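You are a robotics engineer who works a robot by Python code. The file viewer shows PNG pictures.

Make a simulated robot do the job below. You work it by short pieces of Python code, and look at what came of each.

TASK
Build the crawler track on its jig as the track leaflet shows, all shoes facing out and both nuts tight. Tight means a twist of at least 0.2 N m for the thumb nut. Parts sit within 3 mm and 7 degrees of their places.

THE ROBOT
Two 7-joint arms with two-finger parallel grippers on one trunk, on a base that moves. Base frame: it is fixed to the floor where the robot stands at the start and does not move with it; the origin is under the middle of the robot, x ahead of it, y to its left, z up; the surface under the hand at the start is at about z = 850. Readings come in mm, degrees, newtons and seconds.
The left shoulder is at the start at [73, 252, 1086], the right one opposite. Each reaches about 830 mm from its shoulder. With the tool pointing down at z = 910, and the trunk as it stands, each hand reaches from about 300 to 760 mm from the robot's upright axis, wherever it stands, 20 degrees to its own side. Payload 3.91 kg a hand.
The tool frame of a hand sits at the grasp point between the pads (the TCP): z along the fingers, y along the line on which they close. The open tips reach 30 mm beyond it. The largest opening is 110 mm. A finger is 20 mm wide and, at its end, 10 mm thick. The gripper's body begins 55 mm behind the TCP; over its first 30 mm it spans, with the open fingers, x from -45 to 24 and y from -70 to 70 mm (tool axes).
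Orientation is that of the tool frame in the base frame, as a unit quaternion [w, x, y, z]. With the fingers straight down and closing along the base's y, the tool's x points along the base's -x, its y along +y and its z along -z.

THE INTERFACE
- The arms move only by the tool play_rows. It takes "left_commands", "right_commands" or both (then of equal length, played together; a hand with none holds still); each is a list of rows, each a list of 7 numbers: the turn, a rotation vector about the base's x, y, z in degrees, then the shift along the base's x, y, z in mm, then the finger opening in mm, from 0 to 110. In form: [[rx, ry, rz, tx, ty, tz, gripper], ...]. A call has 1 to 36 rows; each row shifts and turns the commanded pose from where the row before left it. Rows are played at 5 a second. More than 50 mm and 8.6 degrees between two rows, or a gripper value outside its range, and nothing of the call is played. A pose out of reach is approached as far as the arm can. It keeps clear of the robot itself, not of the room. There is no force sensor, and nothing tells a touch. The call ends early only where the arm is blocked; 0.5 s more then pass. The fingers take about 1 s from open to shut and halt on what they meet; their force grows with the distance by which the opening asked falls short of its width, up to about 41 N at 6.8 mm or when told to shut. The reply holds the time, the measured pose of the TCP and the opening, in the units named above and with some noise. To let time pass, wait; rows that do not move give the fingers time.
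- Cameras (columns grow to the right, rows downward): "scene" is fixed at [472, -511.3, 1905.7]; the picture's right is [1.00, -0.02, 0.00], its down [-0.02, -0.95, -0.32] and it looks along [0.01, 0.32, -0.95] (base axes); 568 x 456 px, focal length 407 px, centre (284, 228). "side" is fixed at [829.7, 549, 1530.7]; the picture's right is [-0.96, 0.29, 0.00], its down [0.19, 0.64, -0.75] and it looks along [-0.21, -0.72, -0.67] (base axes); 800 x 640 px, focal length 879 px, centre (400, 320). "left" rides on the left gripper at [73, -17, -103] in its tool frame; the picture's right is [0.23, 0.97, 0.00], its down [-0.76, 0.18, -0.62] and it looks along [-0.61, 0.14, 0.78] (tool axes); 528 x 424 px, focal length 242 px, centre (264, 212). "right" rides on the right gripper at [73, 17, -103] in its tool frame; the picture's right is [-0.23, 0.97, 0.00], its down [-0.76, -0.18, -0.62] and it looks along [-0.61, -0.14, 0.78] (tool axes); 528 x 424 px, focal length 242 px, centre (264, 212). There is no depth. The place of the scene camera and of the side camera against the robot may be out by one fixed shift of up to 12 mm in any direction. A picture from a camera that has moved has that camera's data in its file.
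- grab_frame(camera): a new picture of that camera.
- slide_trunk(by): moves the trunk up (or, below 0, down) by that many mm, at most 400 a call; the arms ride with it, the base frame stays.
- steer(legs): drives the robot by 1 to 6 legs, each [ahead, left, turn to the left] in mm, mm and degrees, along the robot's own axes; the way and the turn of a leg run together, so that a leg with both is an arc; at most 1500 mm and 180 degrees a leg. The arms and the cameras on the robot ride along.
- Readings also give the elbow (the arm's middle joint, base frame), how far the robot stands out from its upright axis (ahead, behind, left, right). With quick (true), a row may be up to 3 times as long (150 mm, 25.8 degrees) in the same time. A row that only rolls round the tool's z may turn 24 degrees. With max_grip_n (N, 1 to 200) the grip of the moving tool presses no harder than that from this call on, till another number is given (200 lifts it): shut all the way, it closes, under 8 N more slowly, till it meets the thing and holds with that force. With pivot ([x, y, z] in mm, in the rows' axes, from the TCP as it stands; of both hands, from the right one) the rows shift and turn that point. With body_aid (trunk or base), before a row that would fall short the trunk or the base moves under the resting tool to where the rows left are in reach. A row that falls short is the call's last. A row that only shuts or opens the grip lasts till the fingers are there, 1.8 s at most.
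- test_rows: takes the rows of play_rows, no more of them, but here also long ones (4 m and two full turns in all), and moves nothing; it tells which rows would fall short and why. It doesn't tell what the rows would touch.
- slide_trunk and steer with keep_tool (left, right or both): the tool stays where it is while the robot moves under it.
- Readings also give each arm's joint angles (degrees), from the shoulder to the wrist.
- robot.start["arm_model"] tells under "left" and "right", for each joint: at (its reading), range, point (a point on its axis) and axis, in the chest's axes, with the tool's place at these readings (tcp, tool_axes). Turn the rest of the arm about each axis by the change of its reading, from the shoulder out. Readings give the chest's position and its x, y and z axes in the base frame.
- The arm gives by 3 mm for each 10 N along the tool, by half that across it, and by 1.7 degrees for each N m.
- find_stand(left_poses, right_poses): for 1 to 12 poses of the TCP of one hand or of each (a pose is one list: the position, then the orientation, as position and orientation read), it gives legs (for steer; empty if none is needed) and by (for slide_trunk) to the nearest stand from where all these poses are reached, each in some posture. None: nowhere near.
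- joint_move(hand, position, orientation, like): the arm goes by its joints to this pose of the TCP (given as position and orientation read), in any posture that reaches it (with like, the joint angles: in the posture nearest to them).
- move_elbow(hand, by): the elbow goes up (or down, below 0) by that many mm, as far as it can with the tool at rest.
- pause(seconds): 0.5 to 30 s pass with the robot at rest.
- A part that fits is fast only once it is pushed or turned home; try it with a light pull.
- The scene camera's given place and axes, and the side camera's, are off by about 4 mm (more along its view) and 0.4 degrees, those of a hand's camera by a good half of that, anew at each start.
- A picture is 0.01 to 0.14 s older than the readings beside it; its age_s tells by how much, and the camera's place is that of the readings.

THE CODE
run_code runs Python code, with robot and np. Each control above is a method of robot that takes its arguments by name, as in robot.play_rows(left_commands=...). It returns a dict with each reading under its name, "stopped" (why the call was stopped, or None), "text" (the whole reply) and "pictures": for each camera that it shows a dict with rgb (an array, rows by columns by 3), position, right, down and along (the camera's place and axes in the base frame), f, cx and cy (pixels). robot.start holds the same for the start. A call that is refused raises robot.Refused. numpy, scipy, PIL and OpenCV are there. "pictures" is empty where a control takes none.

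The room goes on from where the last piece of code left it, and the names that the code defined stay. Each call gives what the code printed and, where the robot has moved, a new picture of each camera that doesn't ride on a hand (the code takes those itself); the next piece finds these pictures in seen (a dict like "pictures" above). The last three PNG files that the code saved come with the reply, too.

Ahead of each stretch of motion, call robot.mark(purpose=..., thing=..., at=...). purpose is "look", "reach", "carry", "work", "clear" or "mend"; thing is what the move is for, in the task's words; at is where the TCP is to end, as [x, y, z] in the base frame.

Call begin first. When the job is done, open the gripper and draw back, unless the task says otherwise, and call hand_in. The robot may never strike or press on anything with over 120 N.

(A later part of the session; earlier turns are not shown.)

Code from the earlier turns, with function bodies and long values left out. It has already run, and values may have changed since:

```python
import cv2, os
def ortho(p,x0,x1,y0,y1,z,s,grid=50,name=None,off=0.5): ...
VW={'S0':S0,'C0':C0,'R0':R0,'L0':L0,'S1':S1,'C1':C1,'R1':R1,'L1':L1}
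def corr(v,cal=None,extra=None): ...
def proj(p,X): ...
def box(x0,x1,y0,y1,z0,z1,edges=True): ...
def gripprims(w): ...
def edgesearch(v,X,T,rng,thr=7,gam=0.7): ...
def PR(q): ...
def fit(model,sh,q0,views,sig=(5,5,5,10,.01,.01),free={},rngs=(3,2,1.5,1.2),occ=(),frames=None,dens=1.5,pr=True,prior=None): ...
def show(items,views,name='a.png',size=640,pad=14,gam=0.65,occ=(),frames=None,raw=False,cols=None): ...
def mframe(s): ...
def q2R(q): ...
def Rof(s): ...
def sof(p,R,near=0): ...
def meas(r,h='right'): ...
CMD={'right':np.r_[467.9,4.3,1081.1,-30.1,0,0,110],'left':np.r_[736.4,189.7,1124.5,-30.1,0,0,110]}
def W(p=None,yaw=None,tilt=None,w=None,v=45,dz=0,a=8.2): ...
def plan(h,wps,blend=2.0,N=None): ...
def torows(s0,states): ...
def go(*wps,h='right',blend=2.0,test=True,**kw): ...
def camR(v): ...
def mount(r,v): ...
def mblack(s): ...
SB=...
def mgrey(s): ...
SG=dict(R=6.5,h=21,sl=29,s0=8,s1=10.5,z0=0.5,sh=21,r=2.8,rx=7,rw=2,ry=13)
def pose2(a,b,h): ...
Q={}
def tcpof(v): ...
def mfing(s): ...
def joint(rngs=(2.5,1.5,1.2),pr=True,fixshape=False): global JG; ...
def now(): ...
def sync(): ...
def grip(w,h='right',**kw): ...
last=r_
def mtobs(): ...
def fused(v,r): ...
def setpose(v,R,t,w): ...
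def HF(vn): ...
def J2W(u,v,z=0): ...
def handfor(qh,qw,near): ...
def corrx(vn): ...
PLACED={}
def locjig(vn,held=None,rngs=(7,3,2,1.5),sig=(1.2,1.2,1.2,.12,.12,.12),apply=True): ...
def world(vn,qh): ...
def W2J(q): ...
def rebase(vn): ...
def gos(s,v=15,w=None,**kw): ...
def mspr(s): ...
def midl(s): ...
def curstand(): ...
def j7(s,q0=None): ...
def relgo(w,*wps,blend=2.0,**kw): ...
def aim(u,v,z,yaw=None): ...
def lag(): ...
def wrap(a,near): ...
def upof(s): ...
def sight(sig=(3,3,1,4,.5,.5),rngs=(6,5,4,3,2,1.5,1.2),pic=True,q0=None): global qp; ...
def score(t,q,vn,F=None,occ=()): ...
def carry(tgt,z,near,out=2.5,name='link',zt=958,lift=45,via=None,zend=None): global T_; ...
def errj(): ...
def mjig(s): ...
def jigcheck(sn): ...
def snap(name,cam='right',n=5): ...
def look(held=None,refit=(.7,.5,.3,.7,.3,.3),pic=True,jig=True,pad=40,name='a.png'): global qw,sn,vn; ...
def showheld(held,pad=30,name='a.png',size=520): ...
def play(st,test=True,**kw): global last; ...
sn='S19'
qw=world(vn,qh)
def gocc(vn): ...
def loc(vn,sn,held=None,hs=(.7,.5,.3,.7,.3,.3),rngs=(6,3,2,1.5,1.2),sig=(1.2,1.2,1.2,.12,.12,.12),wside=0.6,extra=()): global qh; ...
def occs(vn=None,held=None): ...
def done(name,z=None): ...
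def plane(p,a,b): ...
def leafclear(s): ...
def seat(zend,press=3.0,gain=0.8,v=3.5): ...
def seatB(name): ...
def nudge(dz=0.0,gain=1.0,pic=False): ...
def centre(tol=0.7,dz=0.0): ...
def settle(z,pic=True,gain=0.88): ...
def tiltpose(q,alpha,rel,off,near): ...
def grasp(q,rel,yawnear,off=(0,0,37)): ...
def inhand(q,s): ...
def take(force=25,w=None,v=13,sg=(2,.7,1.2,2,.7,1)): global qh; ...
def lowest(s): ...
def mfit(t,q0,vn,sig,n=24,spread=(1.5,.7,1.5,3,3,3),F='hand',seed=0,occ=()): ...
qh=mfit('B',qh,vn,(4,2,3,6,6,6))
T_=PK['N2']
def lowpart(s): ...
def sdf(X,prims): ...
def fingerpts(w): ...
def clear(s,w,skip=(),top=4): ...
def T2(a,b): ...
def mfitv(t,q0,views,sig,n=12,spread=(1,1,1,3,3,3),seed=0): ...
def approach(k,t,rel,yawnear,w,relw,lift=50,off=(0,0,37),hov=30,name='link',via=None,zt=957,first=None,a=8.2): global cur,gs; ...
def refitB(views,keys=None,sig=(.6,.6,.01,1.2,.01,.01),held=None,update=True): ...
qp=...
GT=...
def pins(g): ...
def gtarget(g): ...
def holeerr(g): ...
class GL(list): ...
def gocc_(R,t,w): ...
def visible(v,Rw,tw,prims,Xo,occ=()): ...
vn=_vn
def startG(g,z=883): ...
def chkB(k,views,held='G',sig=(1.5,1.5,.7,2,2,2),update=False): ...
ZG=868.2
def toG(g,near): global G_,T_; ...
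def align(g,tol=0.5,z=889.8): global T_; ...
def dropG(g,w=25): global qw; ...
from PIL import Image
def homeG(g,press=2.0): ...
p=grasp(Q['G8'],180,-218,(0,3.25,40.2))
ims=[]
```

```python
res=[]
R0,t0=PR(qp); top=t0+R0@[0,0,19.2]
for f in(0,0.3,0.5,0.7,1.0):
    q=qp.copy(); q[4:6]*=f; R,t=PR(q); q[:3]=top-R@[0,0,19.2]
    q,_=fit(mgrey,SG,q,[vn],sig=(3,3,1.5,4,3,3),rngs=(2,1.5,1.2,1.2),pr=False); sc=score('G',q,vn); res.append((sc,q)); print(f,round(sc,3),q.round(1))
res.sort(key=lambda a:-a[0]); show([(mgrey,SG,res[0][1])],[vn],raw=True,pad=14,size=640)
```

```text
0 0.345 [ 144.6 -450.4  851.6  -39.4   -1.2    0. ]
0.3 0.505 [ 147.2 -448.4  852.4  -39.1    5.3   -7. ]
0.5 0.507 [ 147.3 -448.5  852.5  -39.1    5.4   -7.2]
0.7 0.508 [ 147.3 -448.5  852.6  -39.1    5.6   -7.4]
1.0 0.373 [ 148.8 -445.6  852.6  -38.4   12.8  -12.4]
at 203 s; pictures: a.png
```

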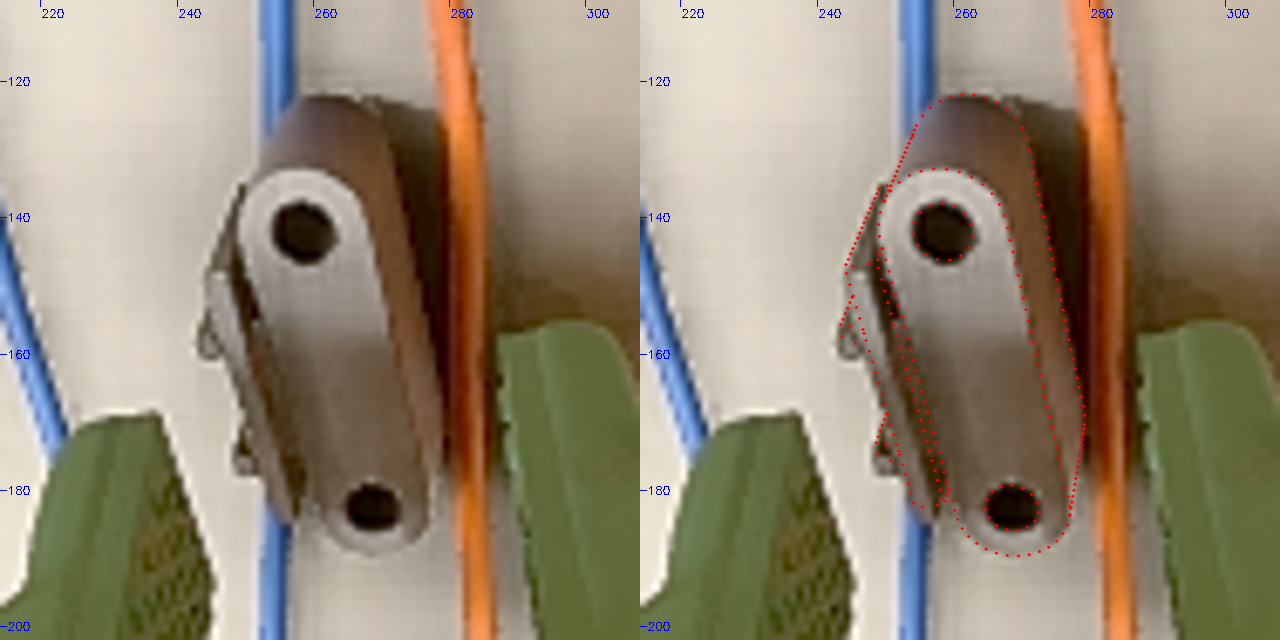

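```python
qp=res[0][1].copy(); take(force=30,sg=(2,.5,1.2,1,2,2)); print(qh.round(2))
```

```text
r t 204.5 n 5 at [ 145.2 -449.4  895.1 -219.1] err [ 1.1  0.5  2.1 -0.  -0.3 -0.1] w 30.2 j7 -11.8
r t 205.3 n 1 at [ 145.2 -449.4  895.  -219.1] err [ 1.1  0.5  2.  -0.  -0.3 -0.1] w 18.7 j7 -11.8
fit [ -0.38   3.37 -40.47 179.94   0.98   2.03] sd [0.59 0.2  0.78 0.4  0.6  0.82] {} n [174] med 0.36
  score 0.44 d [-0.38  0.12 -0.07 -0.06  0.98  2.03]
[ -0.38   3.37 -40.47 179.94   0.98   2.03]
at 205 s; pictures: scene, side, h.png
```

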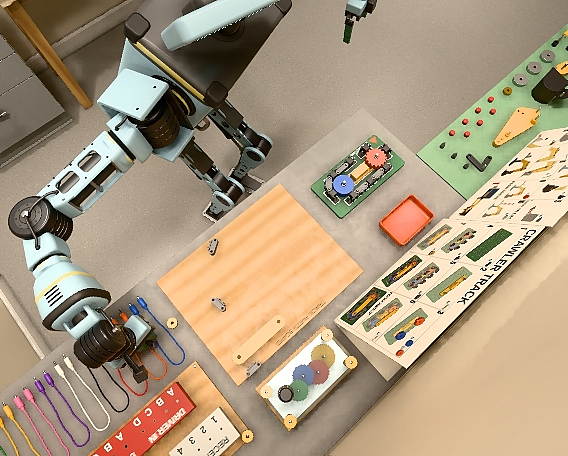

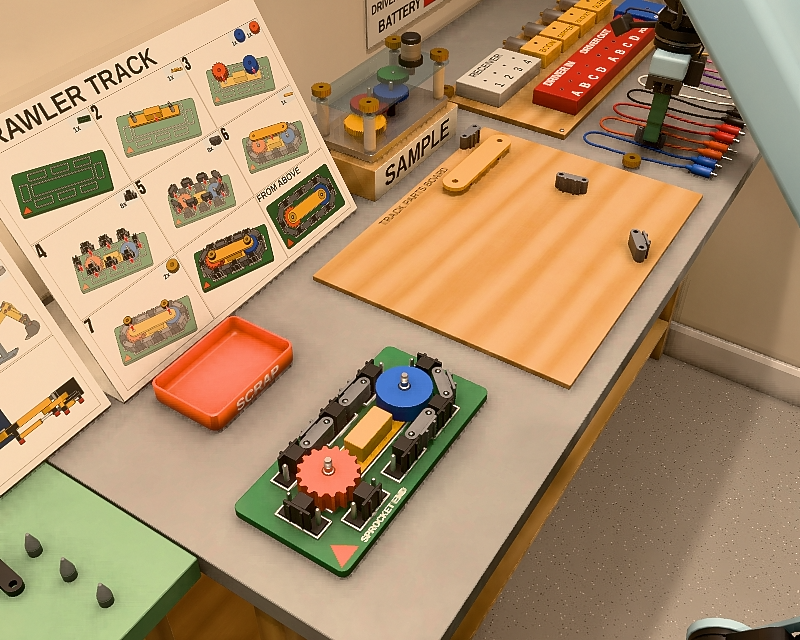

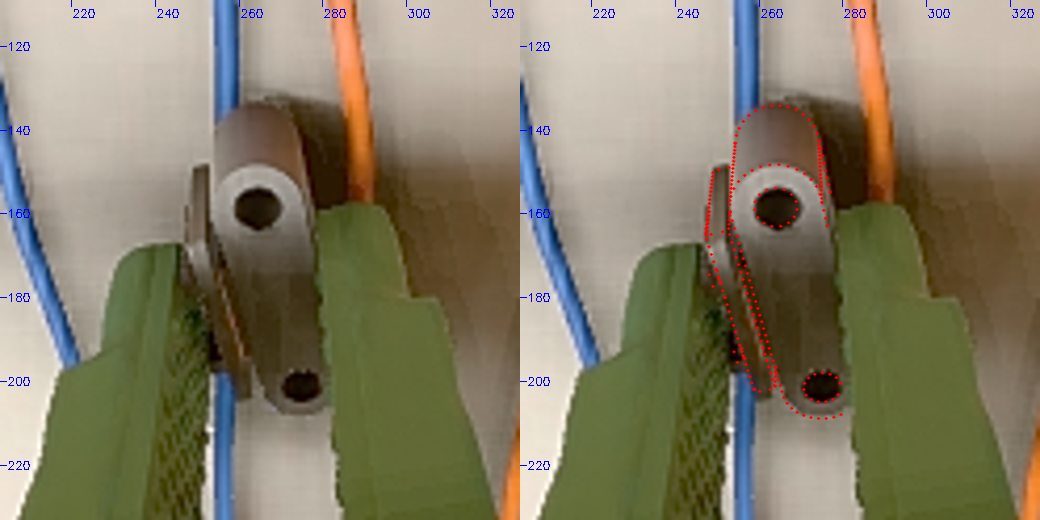

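```python
res=[]
for dz in(-2,-1,0):
  for ty in(-2,0,2):
    q0=np.array([0,3.25,-40.4+dz,180,0,ty]); q,_=fit(mgrey,SG,q0,[vn],frames=[HF(vn)],sig=(2,.5,2,1,2,3),rngs=(2,1.5,1.2,1.0),pr=False); sc=score('G',q,vn,HF(vn)); res.append((sc,q)); print(round(sc,3),q.round(2),fit.sd.round(2))
res.sort(key=lambda a:-a[0]); show([(mgrey,SG,res[0][1])],[vn],raw=True,pad=10,size=640,frames=[HF(vn)])
```

```text
0.375 [ -0.1    3.27 -41.51 179.81   0.95  -1.58] [0.54 0.21 0.91 0.46 0.69 1.38]
0.383 [ -0.25   3.29 -41.41 179.73   0.92   0.32] [0.6  0.21 0.94 0.45 0.66 1.65]
0.442 [ -0.29   3.3  -41.3  179.86   1.01   2.73] [0.69 0.22 0.95 0.42 0.63 0.85]
0.38 [ -0.28   3.3  -41.15 179.84   0.9   -1.45] [0.52 0.2  0.88 0.47 0.69 1.33]
0.445 [ -0.34   3.32 -41.06 179.88   1.01   2.55] [0.69 0.22 0.94 0.42 0.62 0.88]
0.458 [ -0.74   3.36 -40.72 179.85   0.99   3.11] [0.59 0.21 0.87 0.41 0.6  0.77]
0.394 [ -0.53   3.39 -39.94 180.06   0.68  -1.47] [0.59 0.21 0.89 0.46 0.69 1.62]
0.461 [ -0.82   3.37 -40.45 179.85   0.96   2.95] [0.59 0.21 0.87 0.41 0.61 0.79]
0.459 [ -1.     3.38 -40.32 179.88   0.91   3.3 ] [0.55 0.2  0.83 0.41 0.61 0.74]
at 205 s; pictures: a.png
```

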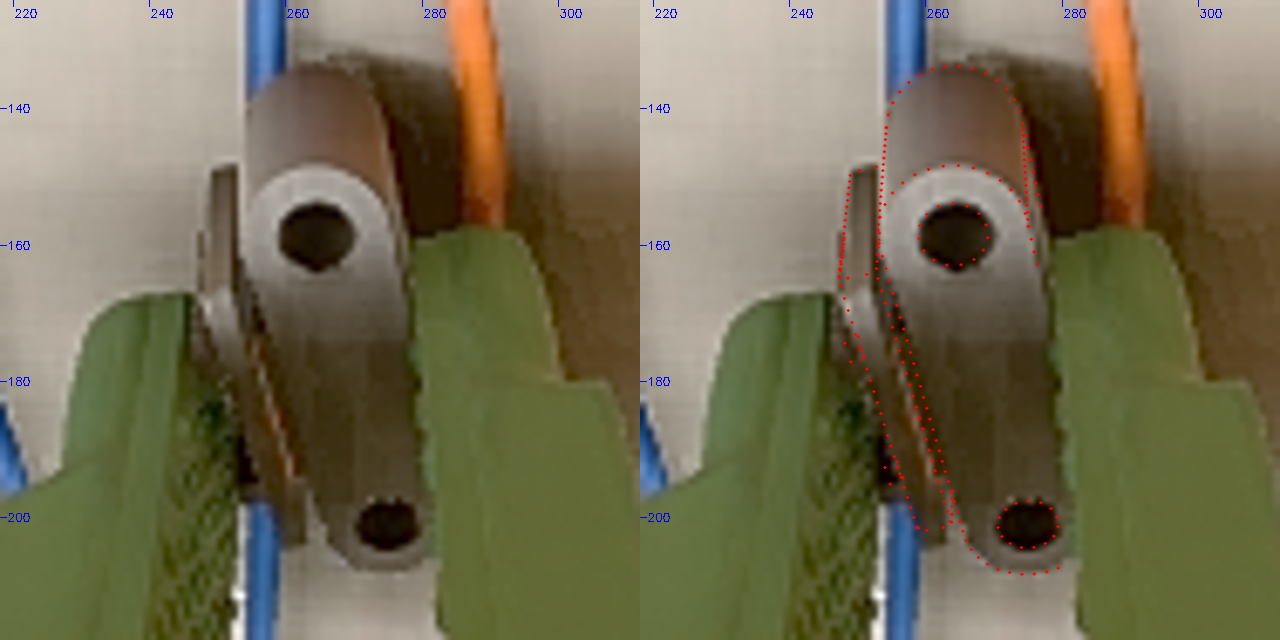

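```python
qh=np.array([-0.4,3.3,-40.7,179.9,0.5,1.2]); G_='SN'
carry(gtarget(G_)[0],898,-185,out=0,name='grey link',zt=962,lift=48,zend=880)
for i in range(2): look('G',refit=(1.5,.5,1.2,.7,1,2),pad=20)
print(errj().round(2))
```

```text
IK (array([129,  -5, -95,  62, -79,  89,  42]), np.float64(0.0), array([ 493.,  -79., 1131.]))
r t 210.6 n 25 at [ 751.6   82.5  938.5 -185.5] err [-1.3 -0.1 -0.2 -0.3  0.  -0.1] w 18.7 j7 42.2
R91 loc d [ 0.5 -0.8 -0.3] sd [0.15 0.14 0.31]  lines:21/0.04 stat:1692/0.30 held:168/0.42 side:19/0.53 | st-cmd [ 0.06 -1.04 -0.45 -0.21  0.11 -0.25] | qh [ -0.14   3.24 -40.62 179.87   0.56   1.3 ]
R92 loc d [ 0.5 -0.8 -0.3] sd [0.16 0.14 0.3 ]  lines:21/0.04 stat:1693/0.30 held:180/0.33 side:15/0.35 | st-cmd [ 0.05 -1.04 -0.45 -0.21  0.11 -0.26] | qh [ -1.17   3.37 -40.17 179.8    0.69   3.4 ]
R93 loc d [ 0.5 -0.8 -0.3] sd [0.16 0.14 0.3 ]  lines:21/0.04 stat:1691/0.30 held:181/0.33 side:14/0.32 | st-cmd [ 0.05 -1.04 -0.47 -0.21  0.11 -0.26] | qh [ -1.42   3.4  -39.92 179.73   0.71   3.84]
[  0.19  -1.69 898.28  -0.39  -0.36  -2.86]
at 211 s; pictures: scene, side, a.png
```

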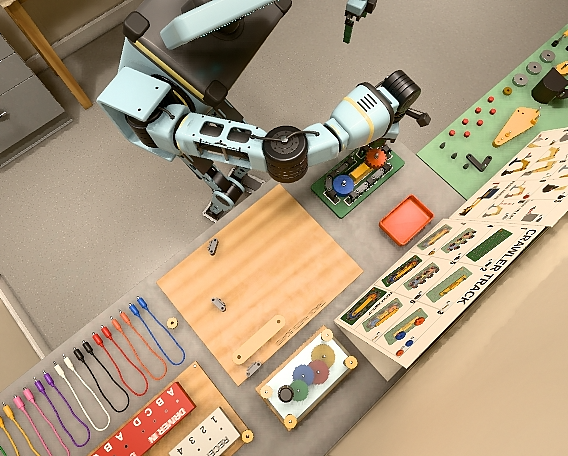

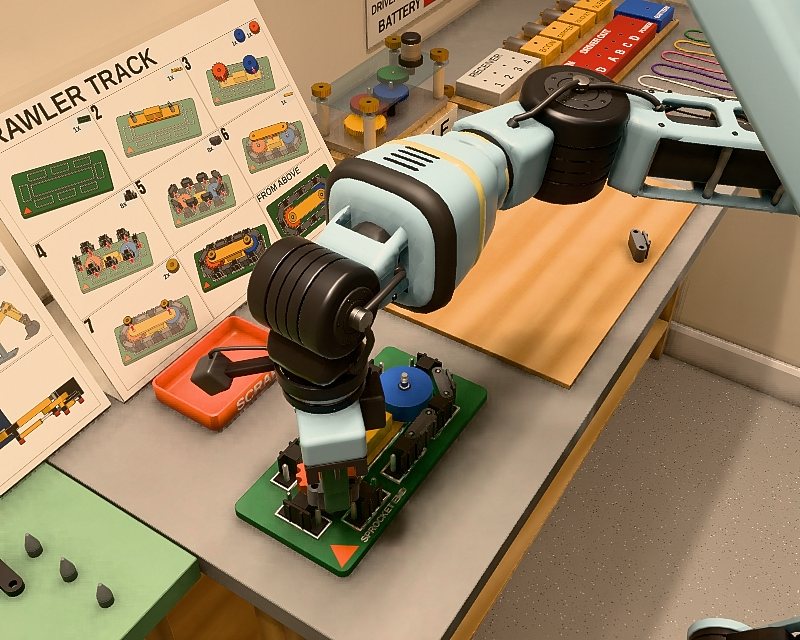

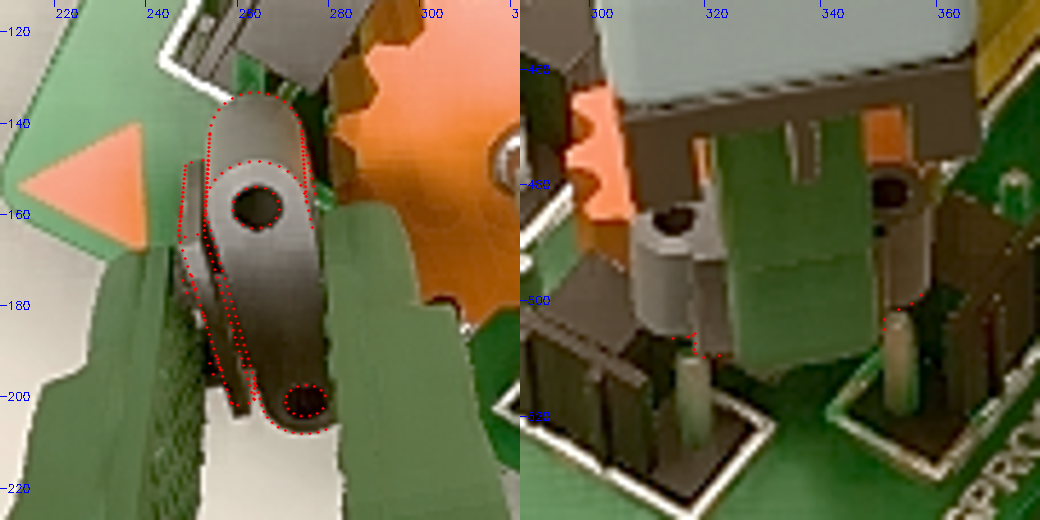

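```python
gocc_old=gocc_
def gocc_(R,t,w):
    pm=[box(-14,14,-70,70,-85,-57)]
    for s in(-1,1):
        a,b=sorted((s*w/2,s*(w/2+10))); pm.append(box(-10.7,10.7,a,b,10,30))
        a,b=sorted((s*w/2,s*(w/2+16))); pm.append(box(-10.7,10.7,a,b,-57,10.5))
    pm.append(box(-22,22,-70,70,-90,-58))
    return [(R,t,pm)]
for i in range(2): look('G',refit=(1.5,.5,1.2,.7,1,2),pad=14)
print(errj().round(2))
```

```text
R94 loc d [ 0.5 -0.8 -0.3] sd [0.15 0.14 0.3 ]  lines:21/0.04 stat:1690/0.30 held:181/0.32 side:44/0.29 | st-cmd [ 0.05 -1.04 -0.46 -0.21  0.11 -0.26] | qh [ -1.55   3.42 -39.7  179.71   0.72   3.94]
R95 loc d [ 0.5 -0.8 -0.3] sd [0.15 0.14 0.3 ]  lines:21/0.03 stat:1692/0.30 held:184/0.33 side:44/0.26 | st-cmd [ 0.04 -1.04 -0.47 -0.21  0.11 -0.26] | qh [ -1.58   3.42 -39.66 179.69   0.73   3.97]
[  0.28  -1.82 898.54  -0.44  -0.38  -2.99]
at 211 s; pictures: a.png
```

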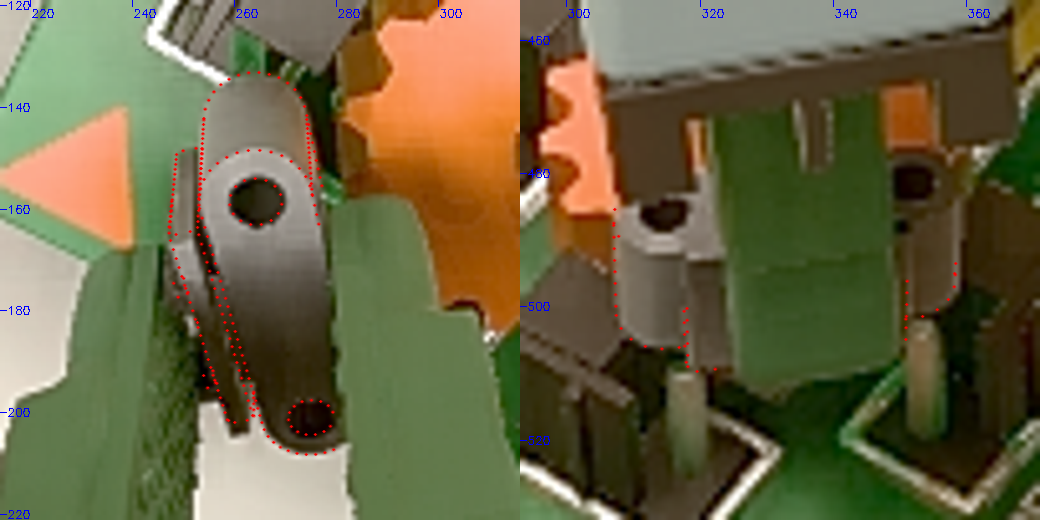

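```python
gocc_=gocc_old
sv=corr(VW[sn]); R,t=PR(qw); print(proj(sv,np.array([[16,0,19.23],[-16,0,19.23]])@R.T+t).round(2))
q=qw.copy(); q[4:6]=0; q[2]-=0.3; R,t=PR(q); print(proj(sv,np.array([[16,0,19.23],[-16,0,19.23]])@R.T+t).round(2))
show([(mgrey,SG,qw)],[sn],raw=True,pad=8,size=640)
```

```text
[[314.43 486.58]
 [351.43 482.1 ]]
[[313.31 487.55]
 [350.26 481.84]]
at 211 s; pictures: a.png
```

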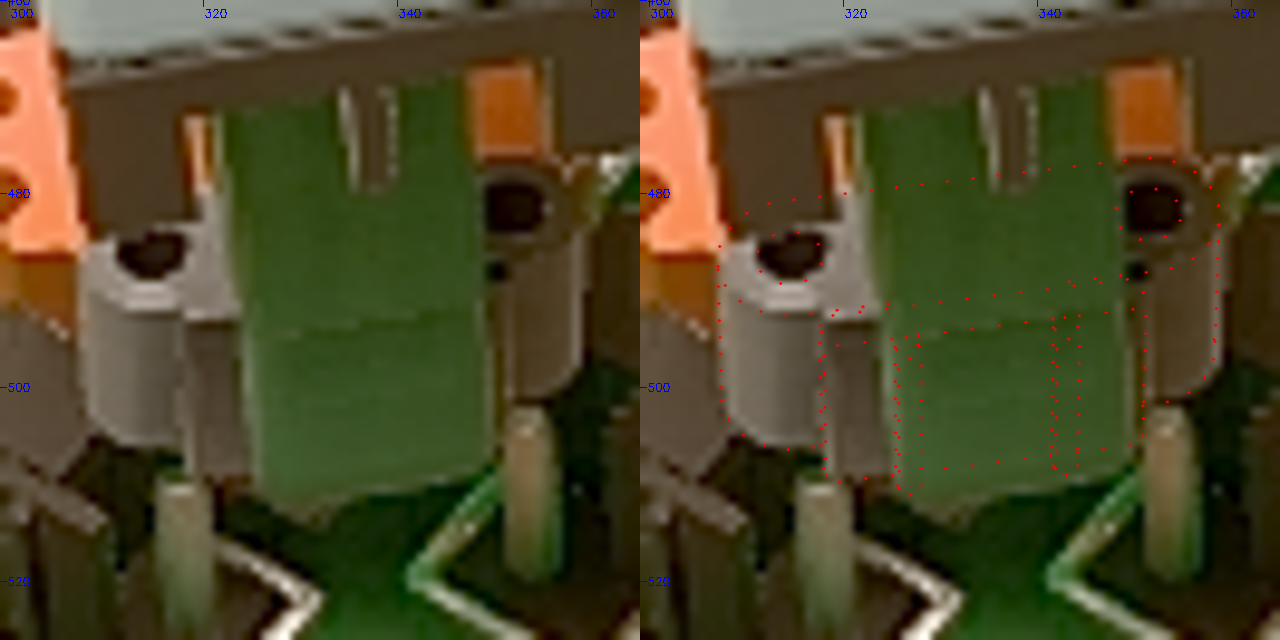

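```python
def toG2(g):
    global T_
    for k in GT[g]:
        t,q=PLACED[k]; oc=[o for kk,o in zip(list(PLACED)+['slab'],occs()) if kk!=k]+[(*PR(qw),mgrey(SG))]
        q2,_=fit(mblack,SB,q,[vn],sig=(.3,.3,.01,.6,.01,.01),rngs=(2,1.5,1.2),occ=oc,pr=False); n=len(fit.ob[0][0]); print(' ',k,n,(W2J(q2)-W2J(q))[[0,1]].round(2),round(q2[3]-q[3],2))
        if n>120: PLACED[k]=(t,q2)
    T_=gtarget(g)[0]; print('span',gtarget(g)[1].round(2))
    settle(891.3,gain=0.97); print('holes',holeerr(g).round(2).tolist())
toG2(G_)
```

```text
bN3 0 [0. 0.] 0.0
  bS 324 [0.09 0.54] -0.18
span 31.63
r t 211.8 n 4 at [ 752.5   82.1  932.1 -183.8] err [-0.9 -0.7  1.1  0.3 -0.3 -0. ] w 18.7 j7 38.2
R96 loc d [0.6 0.4 0.3] sd [0.15 0.13 0.3 ]  lines:19/0.05 stat:1688/0.27 held:182/0.32 side:11/0.25 | st-cmd [-0.01 -0.17  0.88  0.37 -0.21  0.  ] | qh [ -1.63   3.44 -39.66 179.77   0.72   3.97]
ERR [ -0.21  -0.3  892.18   0.46  -0.18  -0.  ]
holes [[-0.43, -0.26], [0.01, -0.34]]
at 212 s; pictures: scene, side, a.png
```

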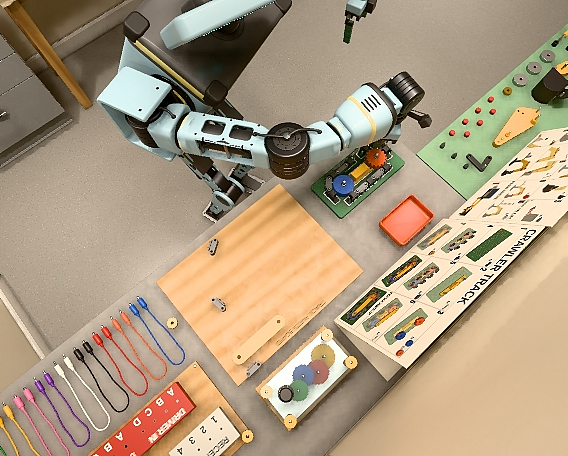

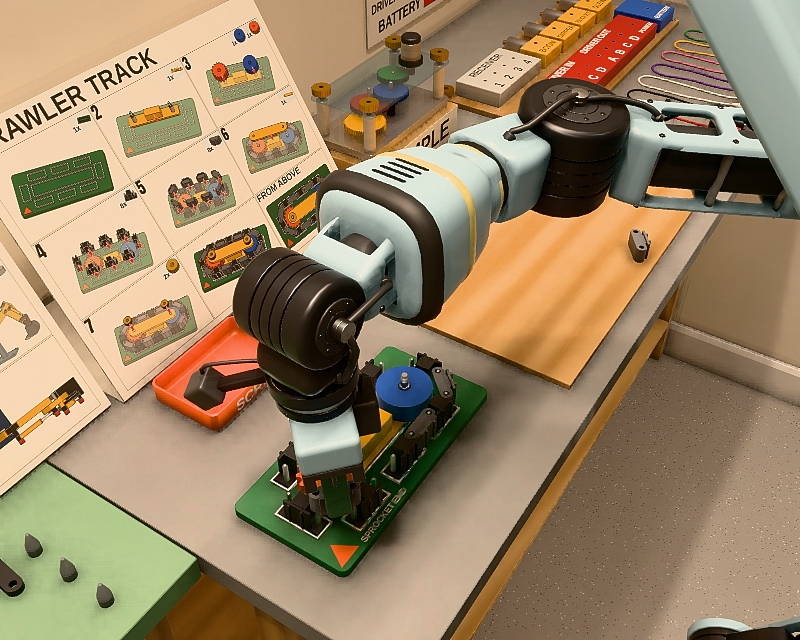

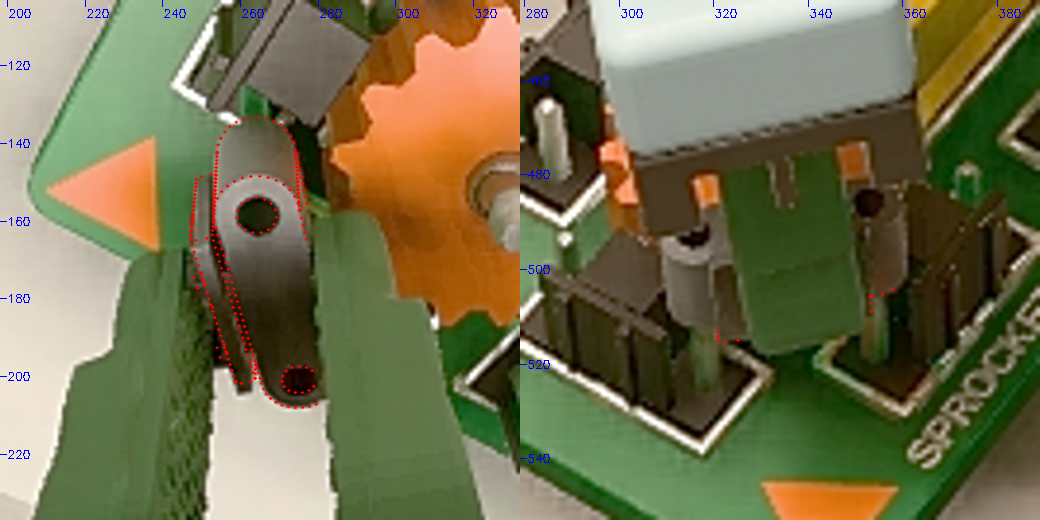

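```python
align(G_); startG(G_,921.2+qh[2]); print(clear(VW[vn]['st'],25))
```

```text
holes [[-0.43, -0.26], [0.01, -0.34]]
r t 213.3 n 6 at [ 752.8   83.1  921.7 -184.4] err [-0.6  0.3  0.4 -0.3 -0.1  0.1] w 18.7 j7 38.8
R97 loc d [ 1. -1. -0.] sd [0.14 0.11 0.29]  lines:19/0.05 stat:1557/0.27 held:173/0.36 side:6/0.25 | st-cmd [ 0.24 -0.13  0.63 -0.24  0.05  0.01] | qh [ -1.64   3.49 -39.73 179.74   0.85   4.  ]
ERR [ -0.06  -0.45 882.1   -0.08  -0.3   -0.01]
[('S', 2.1), ('bN3', 7.1), ('bS', 7.9), ('F', 11.8)]
at 213 s; pictures: scene, side, a.png
```

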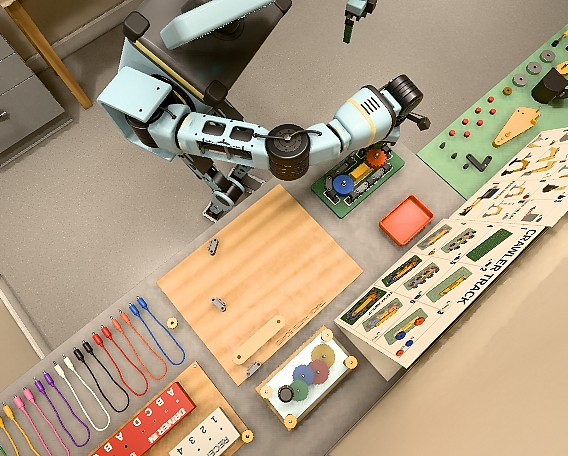

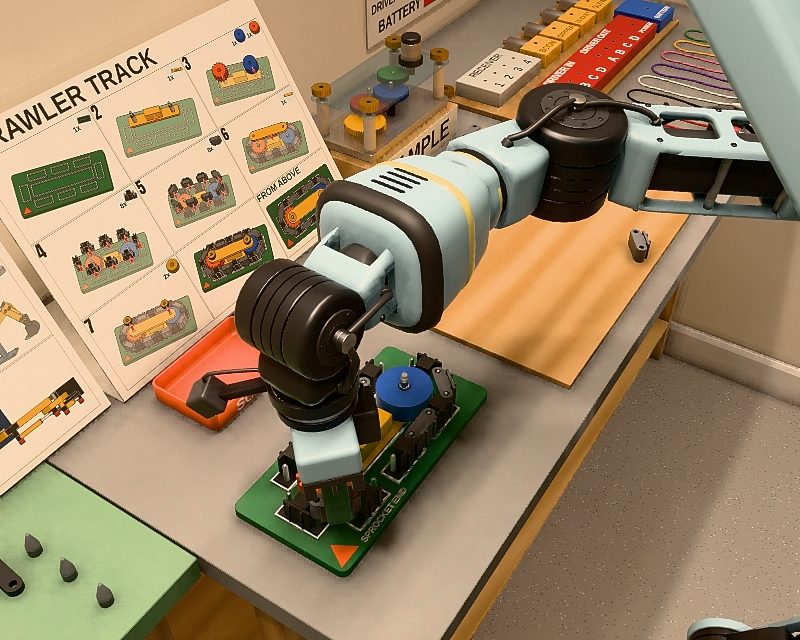

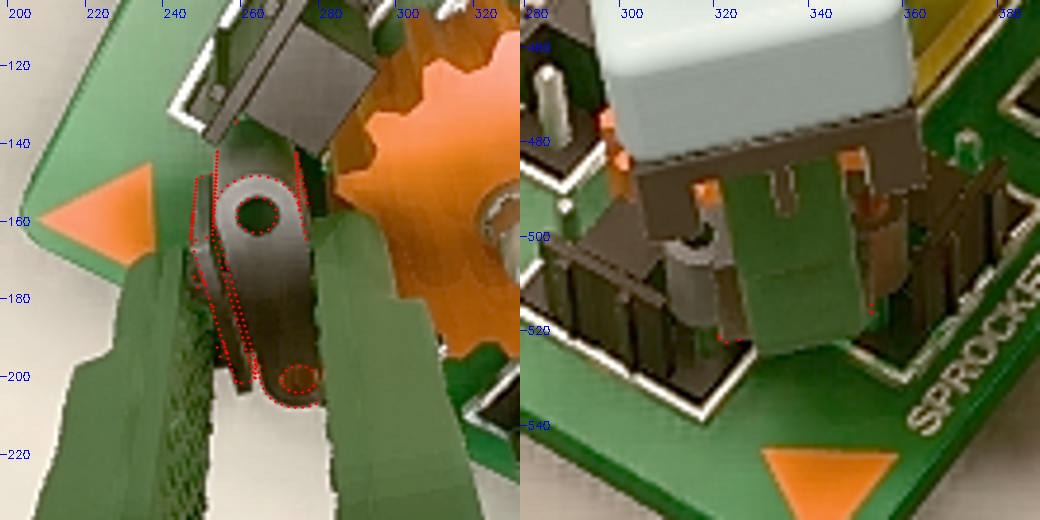

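```python
def dropG(g,w=25):
    global qw
    q0=qw.copy(); robot.mark(purpose='clear',thing='grey link',at=[float(x) for x in CMD['right'][:3]]); grip(w); look(jig=True); res=[]
    oc=occs()+gocc(vn)
    for z in np.r_[ZG,np.arange(ZG+3,q0[2]+1,2.5)]:
        q=q0.copy(); q[2]=z; q[4:6]=0
        q,_=fit(mgrey,SG,q,[vn,sn],sig=(.7,.7,.5,1,1,1),rngs=(2,1.5,1.2),occ=oc,pr=False); res.append((score('G',q,vn,None,oc),q))
    res.sort(key=lambda a:-a[0]); qw=res[0][1]; print('rest',[(round(s_,2),round(q[2],1)) for s_,q in res[:3]],errj().round(2))
    ims=[]
    for n in(vn,sn): show([(mgrey,SG,qw)],[n],'t.png',occ=oc,pad=16,size=350,raw=True,cols=2); ims.append(np.array(Image.open('t.png')))
    os.remove('t.png'); Image.fromarray(np.hstack(ims)).save('a.png')
dropG(G_)
```

```text
r t 214.1 n 1 at [ 752.8   83.2  921.7 -184.4] err [-0.6  0.4  0.4 -0.3 -0.1  0.1] w 24.7 j7 38.8
R98 loc d [ 1.  -0.9 -0.1] sd [0.14 0.12 0.31]  lines:17/0.05 stat:1608/0.27 | st-cmd [ 0.26 -0.06  0.54 -0.24  0.05  0.  ] | qh 
rest [(0.43, np.float64(868.1)), (0.36, np.float64(871.2)), (0.32, np.float64(873.7))] [  0.4   -0.22 868.09  -0.29  -0.58   0.37]
at 214 s; pictures: scene, side, a.png
```

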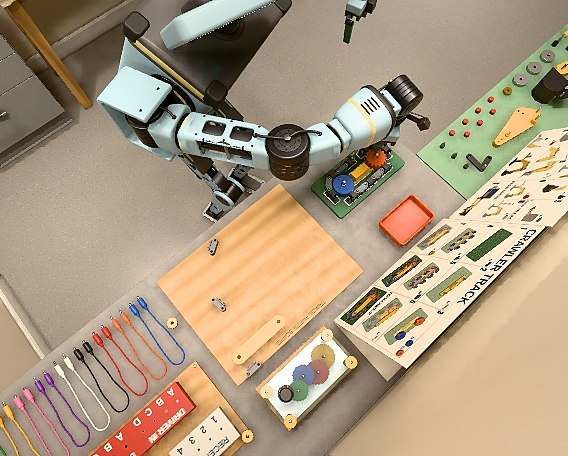

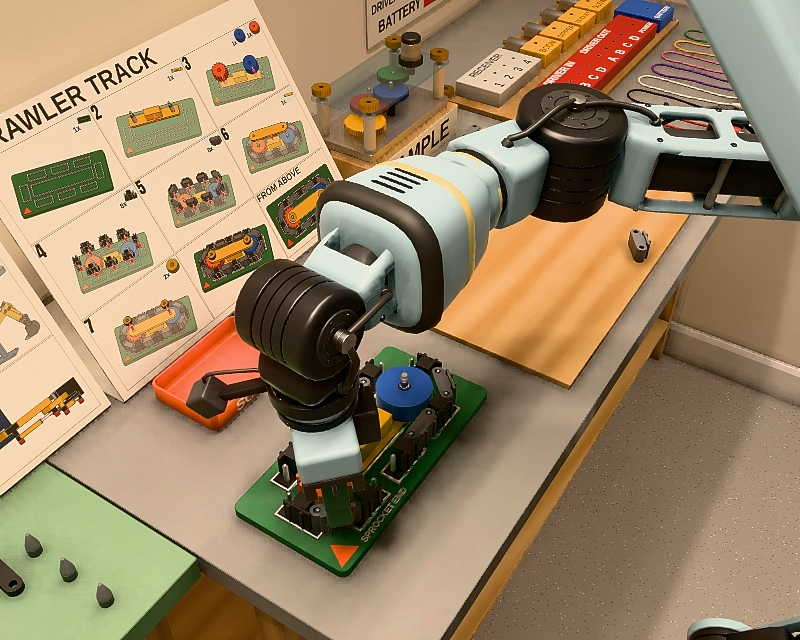

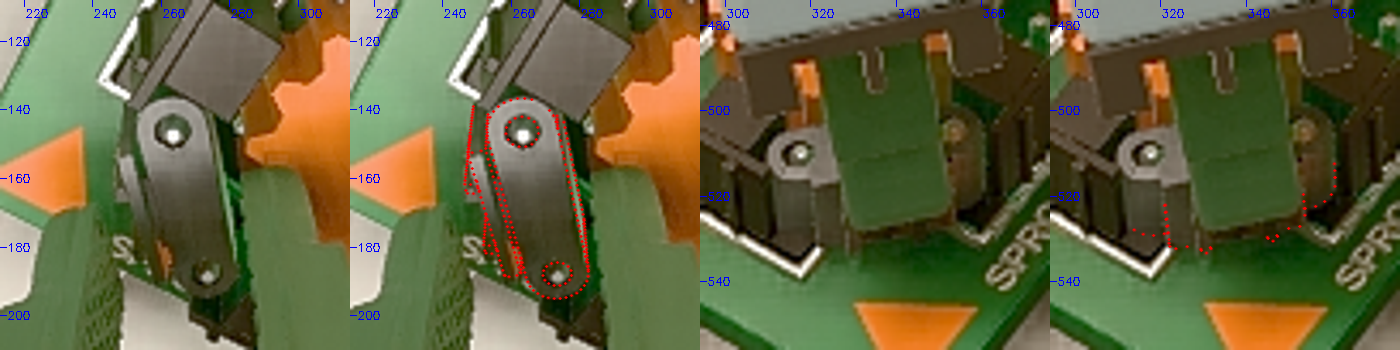

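```python
done('g'+G_,ZG)
approach('G7','G',180,-105,31,None,off=(0,3.25,40.2),name='grey link',hov=26,lift=36,a=7.5,via=[W(np.r_[480,-130,962],-135,[0,0],w=31,a=7.5)])
sight(); print(qp.round(1)); refitB([sn])
```

```text
IK (array([ 99, 101, -70, 142, -89,  86, -64]), np.float64(0.0), array([ -11., -238., 1110.]))
r t 218.2 n 18 at [ 294.3 -208.6  926.4 -105.1] err [-0.9 -0.1  1.6 -0.1  0.1  0.1] w 30.9 j7 -63.8
fit [ 298.51 -210.4   859.41   74.86   -0.04   -0.1 ] sd [0.19 0.29 0.64 0.35 0.42 0.4 ] {} n [264] med 0.26
  moved by [ 0.12 -1.05  0.78 -0.1  -0.04 -0.1 ] score 0.5
[ 298.5 -210.4  859.4   74.9   -0.    -0.1]
bS [-0.18  0.17] 0.4 d [-0.08 -0.32 -0.08] [190] [0.12 0.17 0.53]
bI [0.32 0.36] 0.2 d [0.   0.01 0.01] [93] [0.2  0.24 0.81]
bF1 [-0.2  -0.34] -0.2 d [-0.02 -0.   -0.01] [111] [0.19 0.22 0.74]
bF2 [-0.6  -0.16] 0.2 d [-0.07  0.08  0.05] [128] [0.18 0.2  0.75]
bF3 [-0.59  0.14] -0.3 d [-0.    0.01  0.01] [149] [0.13 0.17 0.58]
bN3 [-0.05  0.23] -0.0 d [-0.01  0.04  0.12] [194] [0.14 0.17 0.59]
bN1 [-0.06  0.19] -0.6 d [ 0.    0.02 -0.09] [170] [0.17 0.2  0.69]
bN2 [-0.37 -0.15] -0.0 d [0.   0.   0.01] [217] [0.14 0.17 0.58]
at 218 s; pictures: scene, side, a.png
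```

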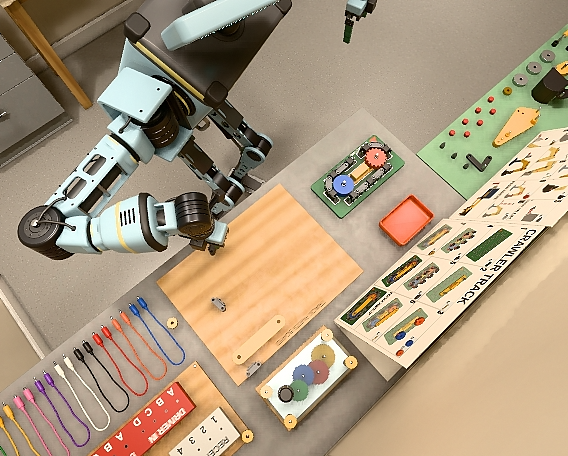

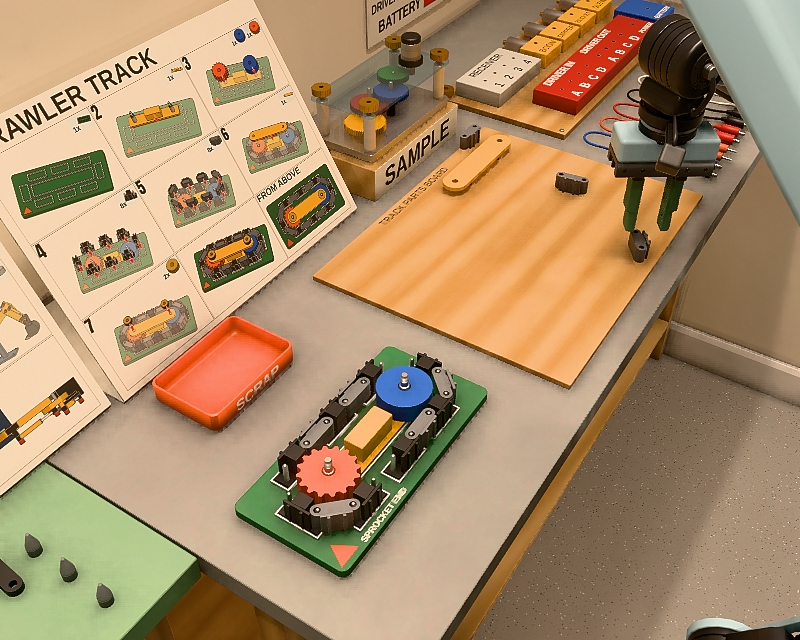

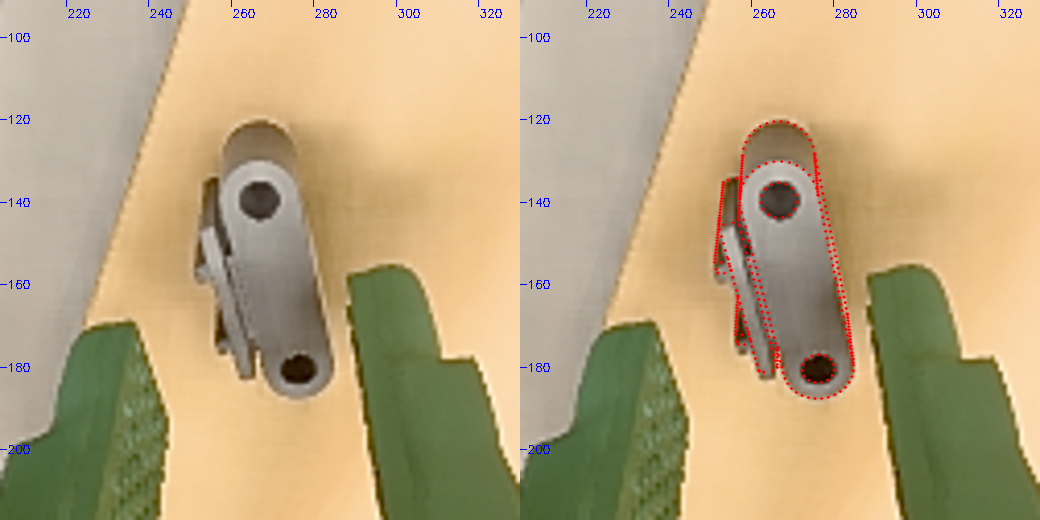

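```python
qp[4:6]=0; take(force=30,sg=(2,.5,1.2,1,1,1)); print(qh.round(2))
```

```text
r t 219.5 n 5 at [ 296.2 -210.   898.1 -105.3] err [ 0.8 -0.4 -1.5 -0.1  0.1  0.1] w 30.9 j7 -63.9
r t 220.2 n 1 at [ 296.2 -209.8  898.2 -105.3] err [ 0.8 -0.2 -1.4 -0.1 -0.3 -0. ] w 18.8 j7 -63.6
fit [   0.43    3.2   -39.68 -179.93    0.23    0.2 ] sd [0.39 0.21 0.71 0.43 0.59 0.57] {} n [163] med 0.35
  score 0.41 d [ 0.43 -0.05  0.52  0.07  0.23  0.2 ]
[   0.43    3.2   -39.68 -179.93    0.23    0.2 ]
at 220 s; pictures: scene, side, h.png
```

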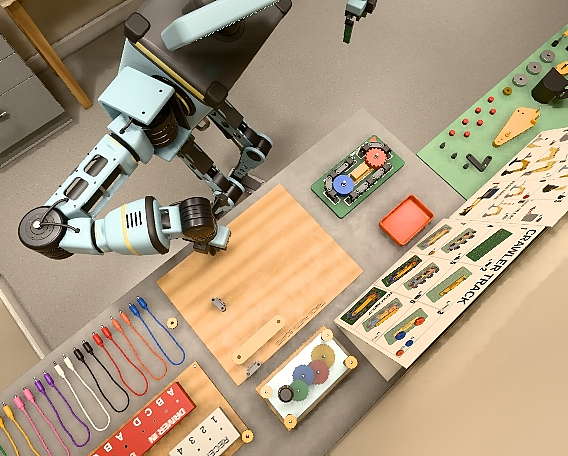

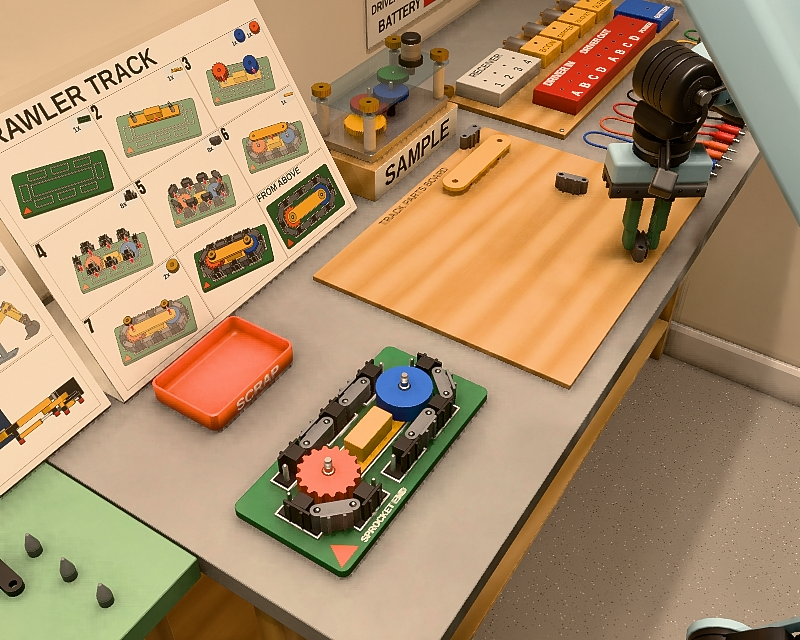

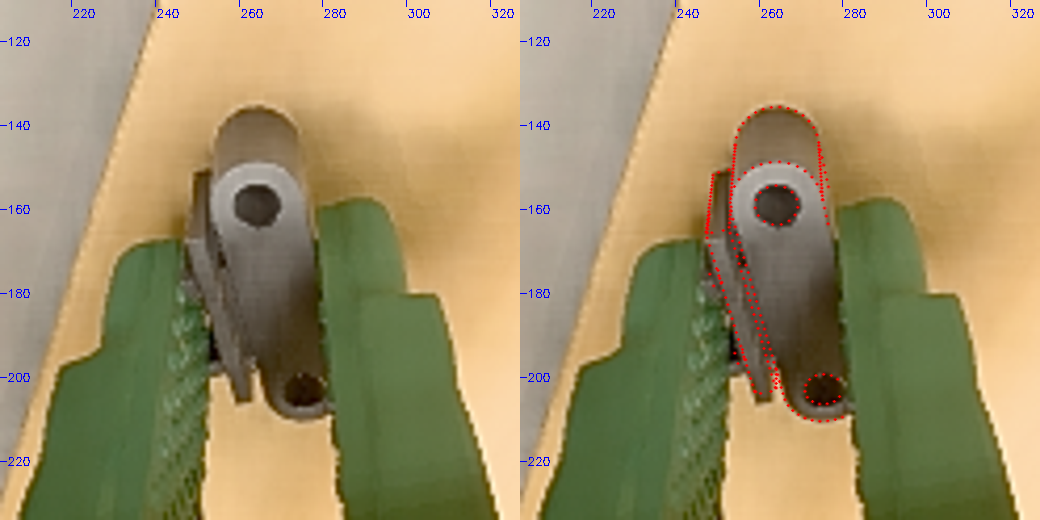

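```python
toG('IF',-6)
```

```text
IK (array([ 128,   28,  -94,   94,  -84,   90, -139]), np.float64(0.0), array([ 378., -233., 1126.]))
r t 224.5 n 20 at [648.  -83.2 937.1  -6.4] err [ 0.3 -0.3 -0.6 -0.2  0.1 -0.3] w 18.8 j7 -138.7
R101 loc d [-0.9  0.7 -0.1] sd [0.16 0.15 0.26]  lines:53/0.04 stat:1816/0.38 held:166/0.31 side:65/0.16 | st-cmd [-0.51  0.93 -0.82 -0.06  0.03 -0.21] | qh [   0.27    3.24  -39.45 -180.33    0.25    0.18]
[  0.26   1.1  897.4   -0.46   0.05  -0.23]
  bF1 0 [0. 0.] 0.0
  bI 284 [ 0.01 -0.  ] -0.08
span 32.08
r t 225.3 n 3 at [649.7 -84.5 930.6  -5.7] err [ 1.9 -1.6 -0.2  0.1  0.2  0.3] w 18.8 j7 -139.8
R102 loc d [-1.1 -0.1 -0. ] sd [0.15 0.14 0.23]  lines:48/0.04 stat:1703/0.40 held:176/0.34 side:65/0.09 | st-cmd [ 0.7  -1.37 -0.25  0.11  0.1   0.29] | qh [   0.19    3.17  -39.44 -180.3     0.25    0.18]
ERR [ -0.57  -1.24 891.06   0.13   0.1    0.28]
holes [[-0.57, -1.19], [-0.57, -1.3]]
at 225 s; pictures: scene, side, a.png
```

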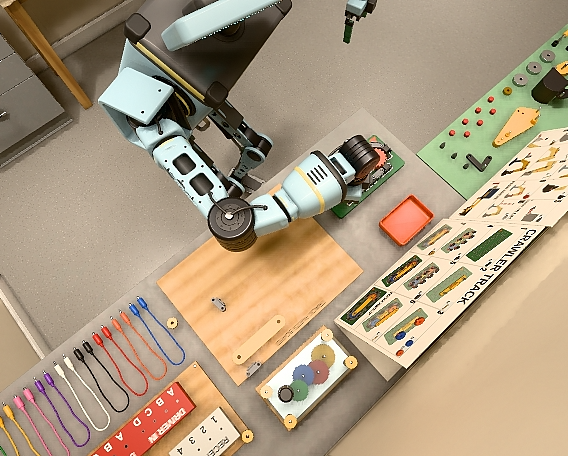

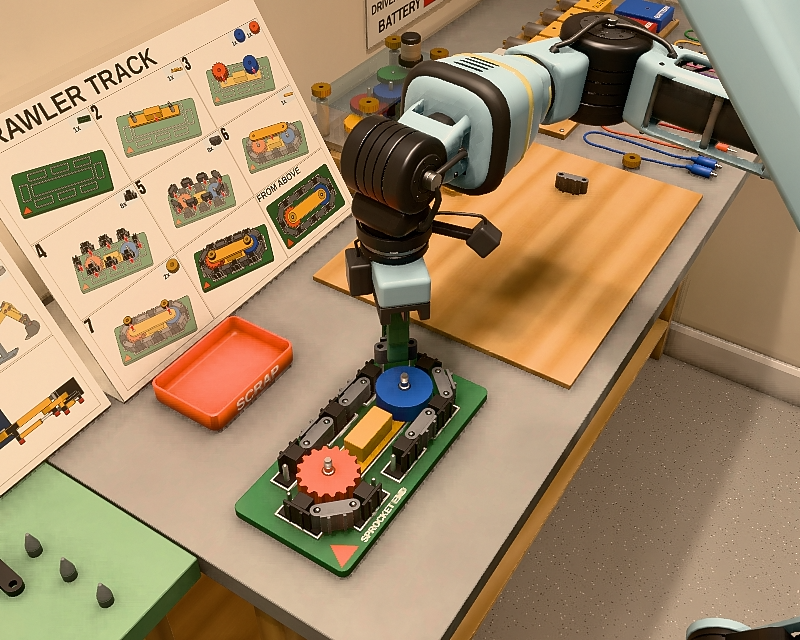

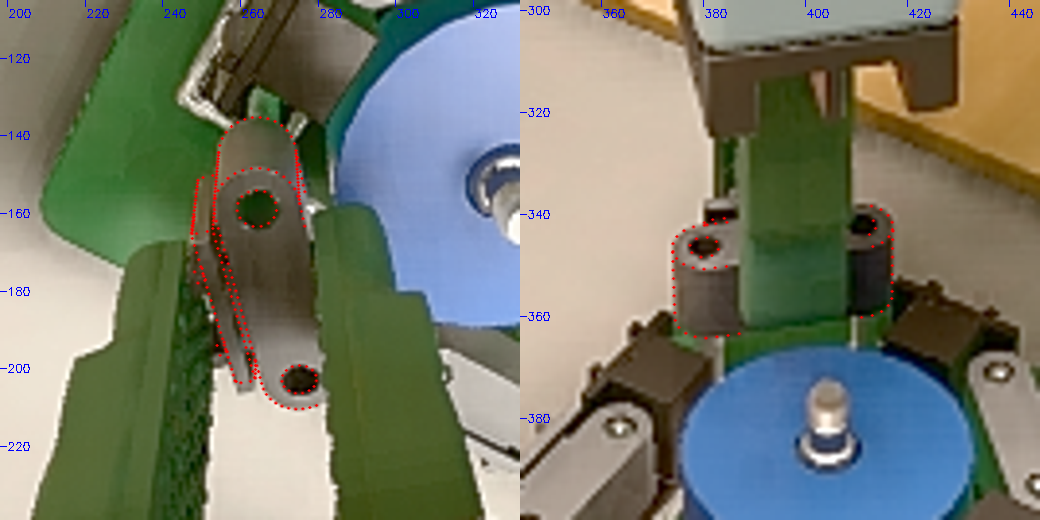

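```python
align(G_); startG(G_,920.8+qh[2]); print(clear(VW[vn]['st'],25))
```

```text
r t 225.9 n 2 at [646.5 -83.2 929.9  -5.7] err [-1.6 -0.1  0.4  0.1  0.1 -0.1] w 18.8 j7 -139.5
R103 loc d [-0.4 -0.1 -0.3] sd [0.16 0.14 0.24]  lines:50/0.05 stat:1667/0.42 held:175/0.33 side:63/0.27 | st-cmd [-0.7  -0.21 -0.02  0.1  -0.01 -0.03] | qh [   0.23    3.17  -39.43 -180.36    0.25    0.19]
ERR [ -0.8    0.22 890.03   0.07   0.09   0.27]
r t 226.4 n 1 at [650.  -82.3 929.4  -5.7] err [ 2.2  0.7  0.1  0.1  0.1 -0.1] w 18.8 j7 -139.5
R104 loc d [-2.1  0.   0.2] sd [0.15 0.14 0.23]  lines:53/0.04 stat:1684/0.41 held:170/0.32 side:65/0.17 | st-cmd [ 0.53  0.72  0.17  0.05 -0.   -0.05] | qh [   0.15    3.19  -39.41 -180.38    0.24    0.19]
ERR [  0.64   0.43 890.03   0.04   0.08   0.22]
r t 226.7 n 1 at [650.  -82.4 929.4  -5.7] err [ 1.9  0.5  0.1  0.   0.1 -0.1] w 18.8 j7 -139.5
R105 loc d [-2.1  0.   0.1] sd [0.15 0.14 0.23]  lines:51/0.04 stat:1685/0.41 held:173/0.32 side:64/0.16 | st-cmd [ 0.3   0.53  0.11  0.04  0.01 -0.01] | qh [   0.12    3.19  -39.4  -180.4     0.24    0.19]
ERR [  0.59   0.42 889.96   0.02   0.08   0.21]
holes [[0.57, 0.45], [0.62, 0.39]]
r t 228.0 n 5 at [647.9 -83.  919.5  -5.7] err [-0.3 -0.3 -1.3  0.   0.1 -0. ] w 18.8 j7 -139.5
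R106 loc d [-1.4 -0.1  0. ] sd [0.15 0.12 0.26]  lines:49/0.04 stat:1490/0.43 held:160/0.29 side:47/0.17 | st-cmd [-0.96 -0.89 -1.12 -0.02  0.05 -0.04] | qh [   0.05    3.16  -39.14 -180.29    0.28    0.23]
ERR [ -1.15   0.24 880.55   0.1    0.18   0.21]
[('I', 0.8), ('bI', 6.6), ('bF1', 8.2), ('F', 11.4)]
at 228 s; pictures: scene, side, a.png
```

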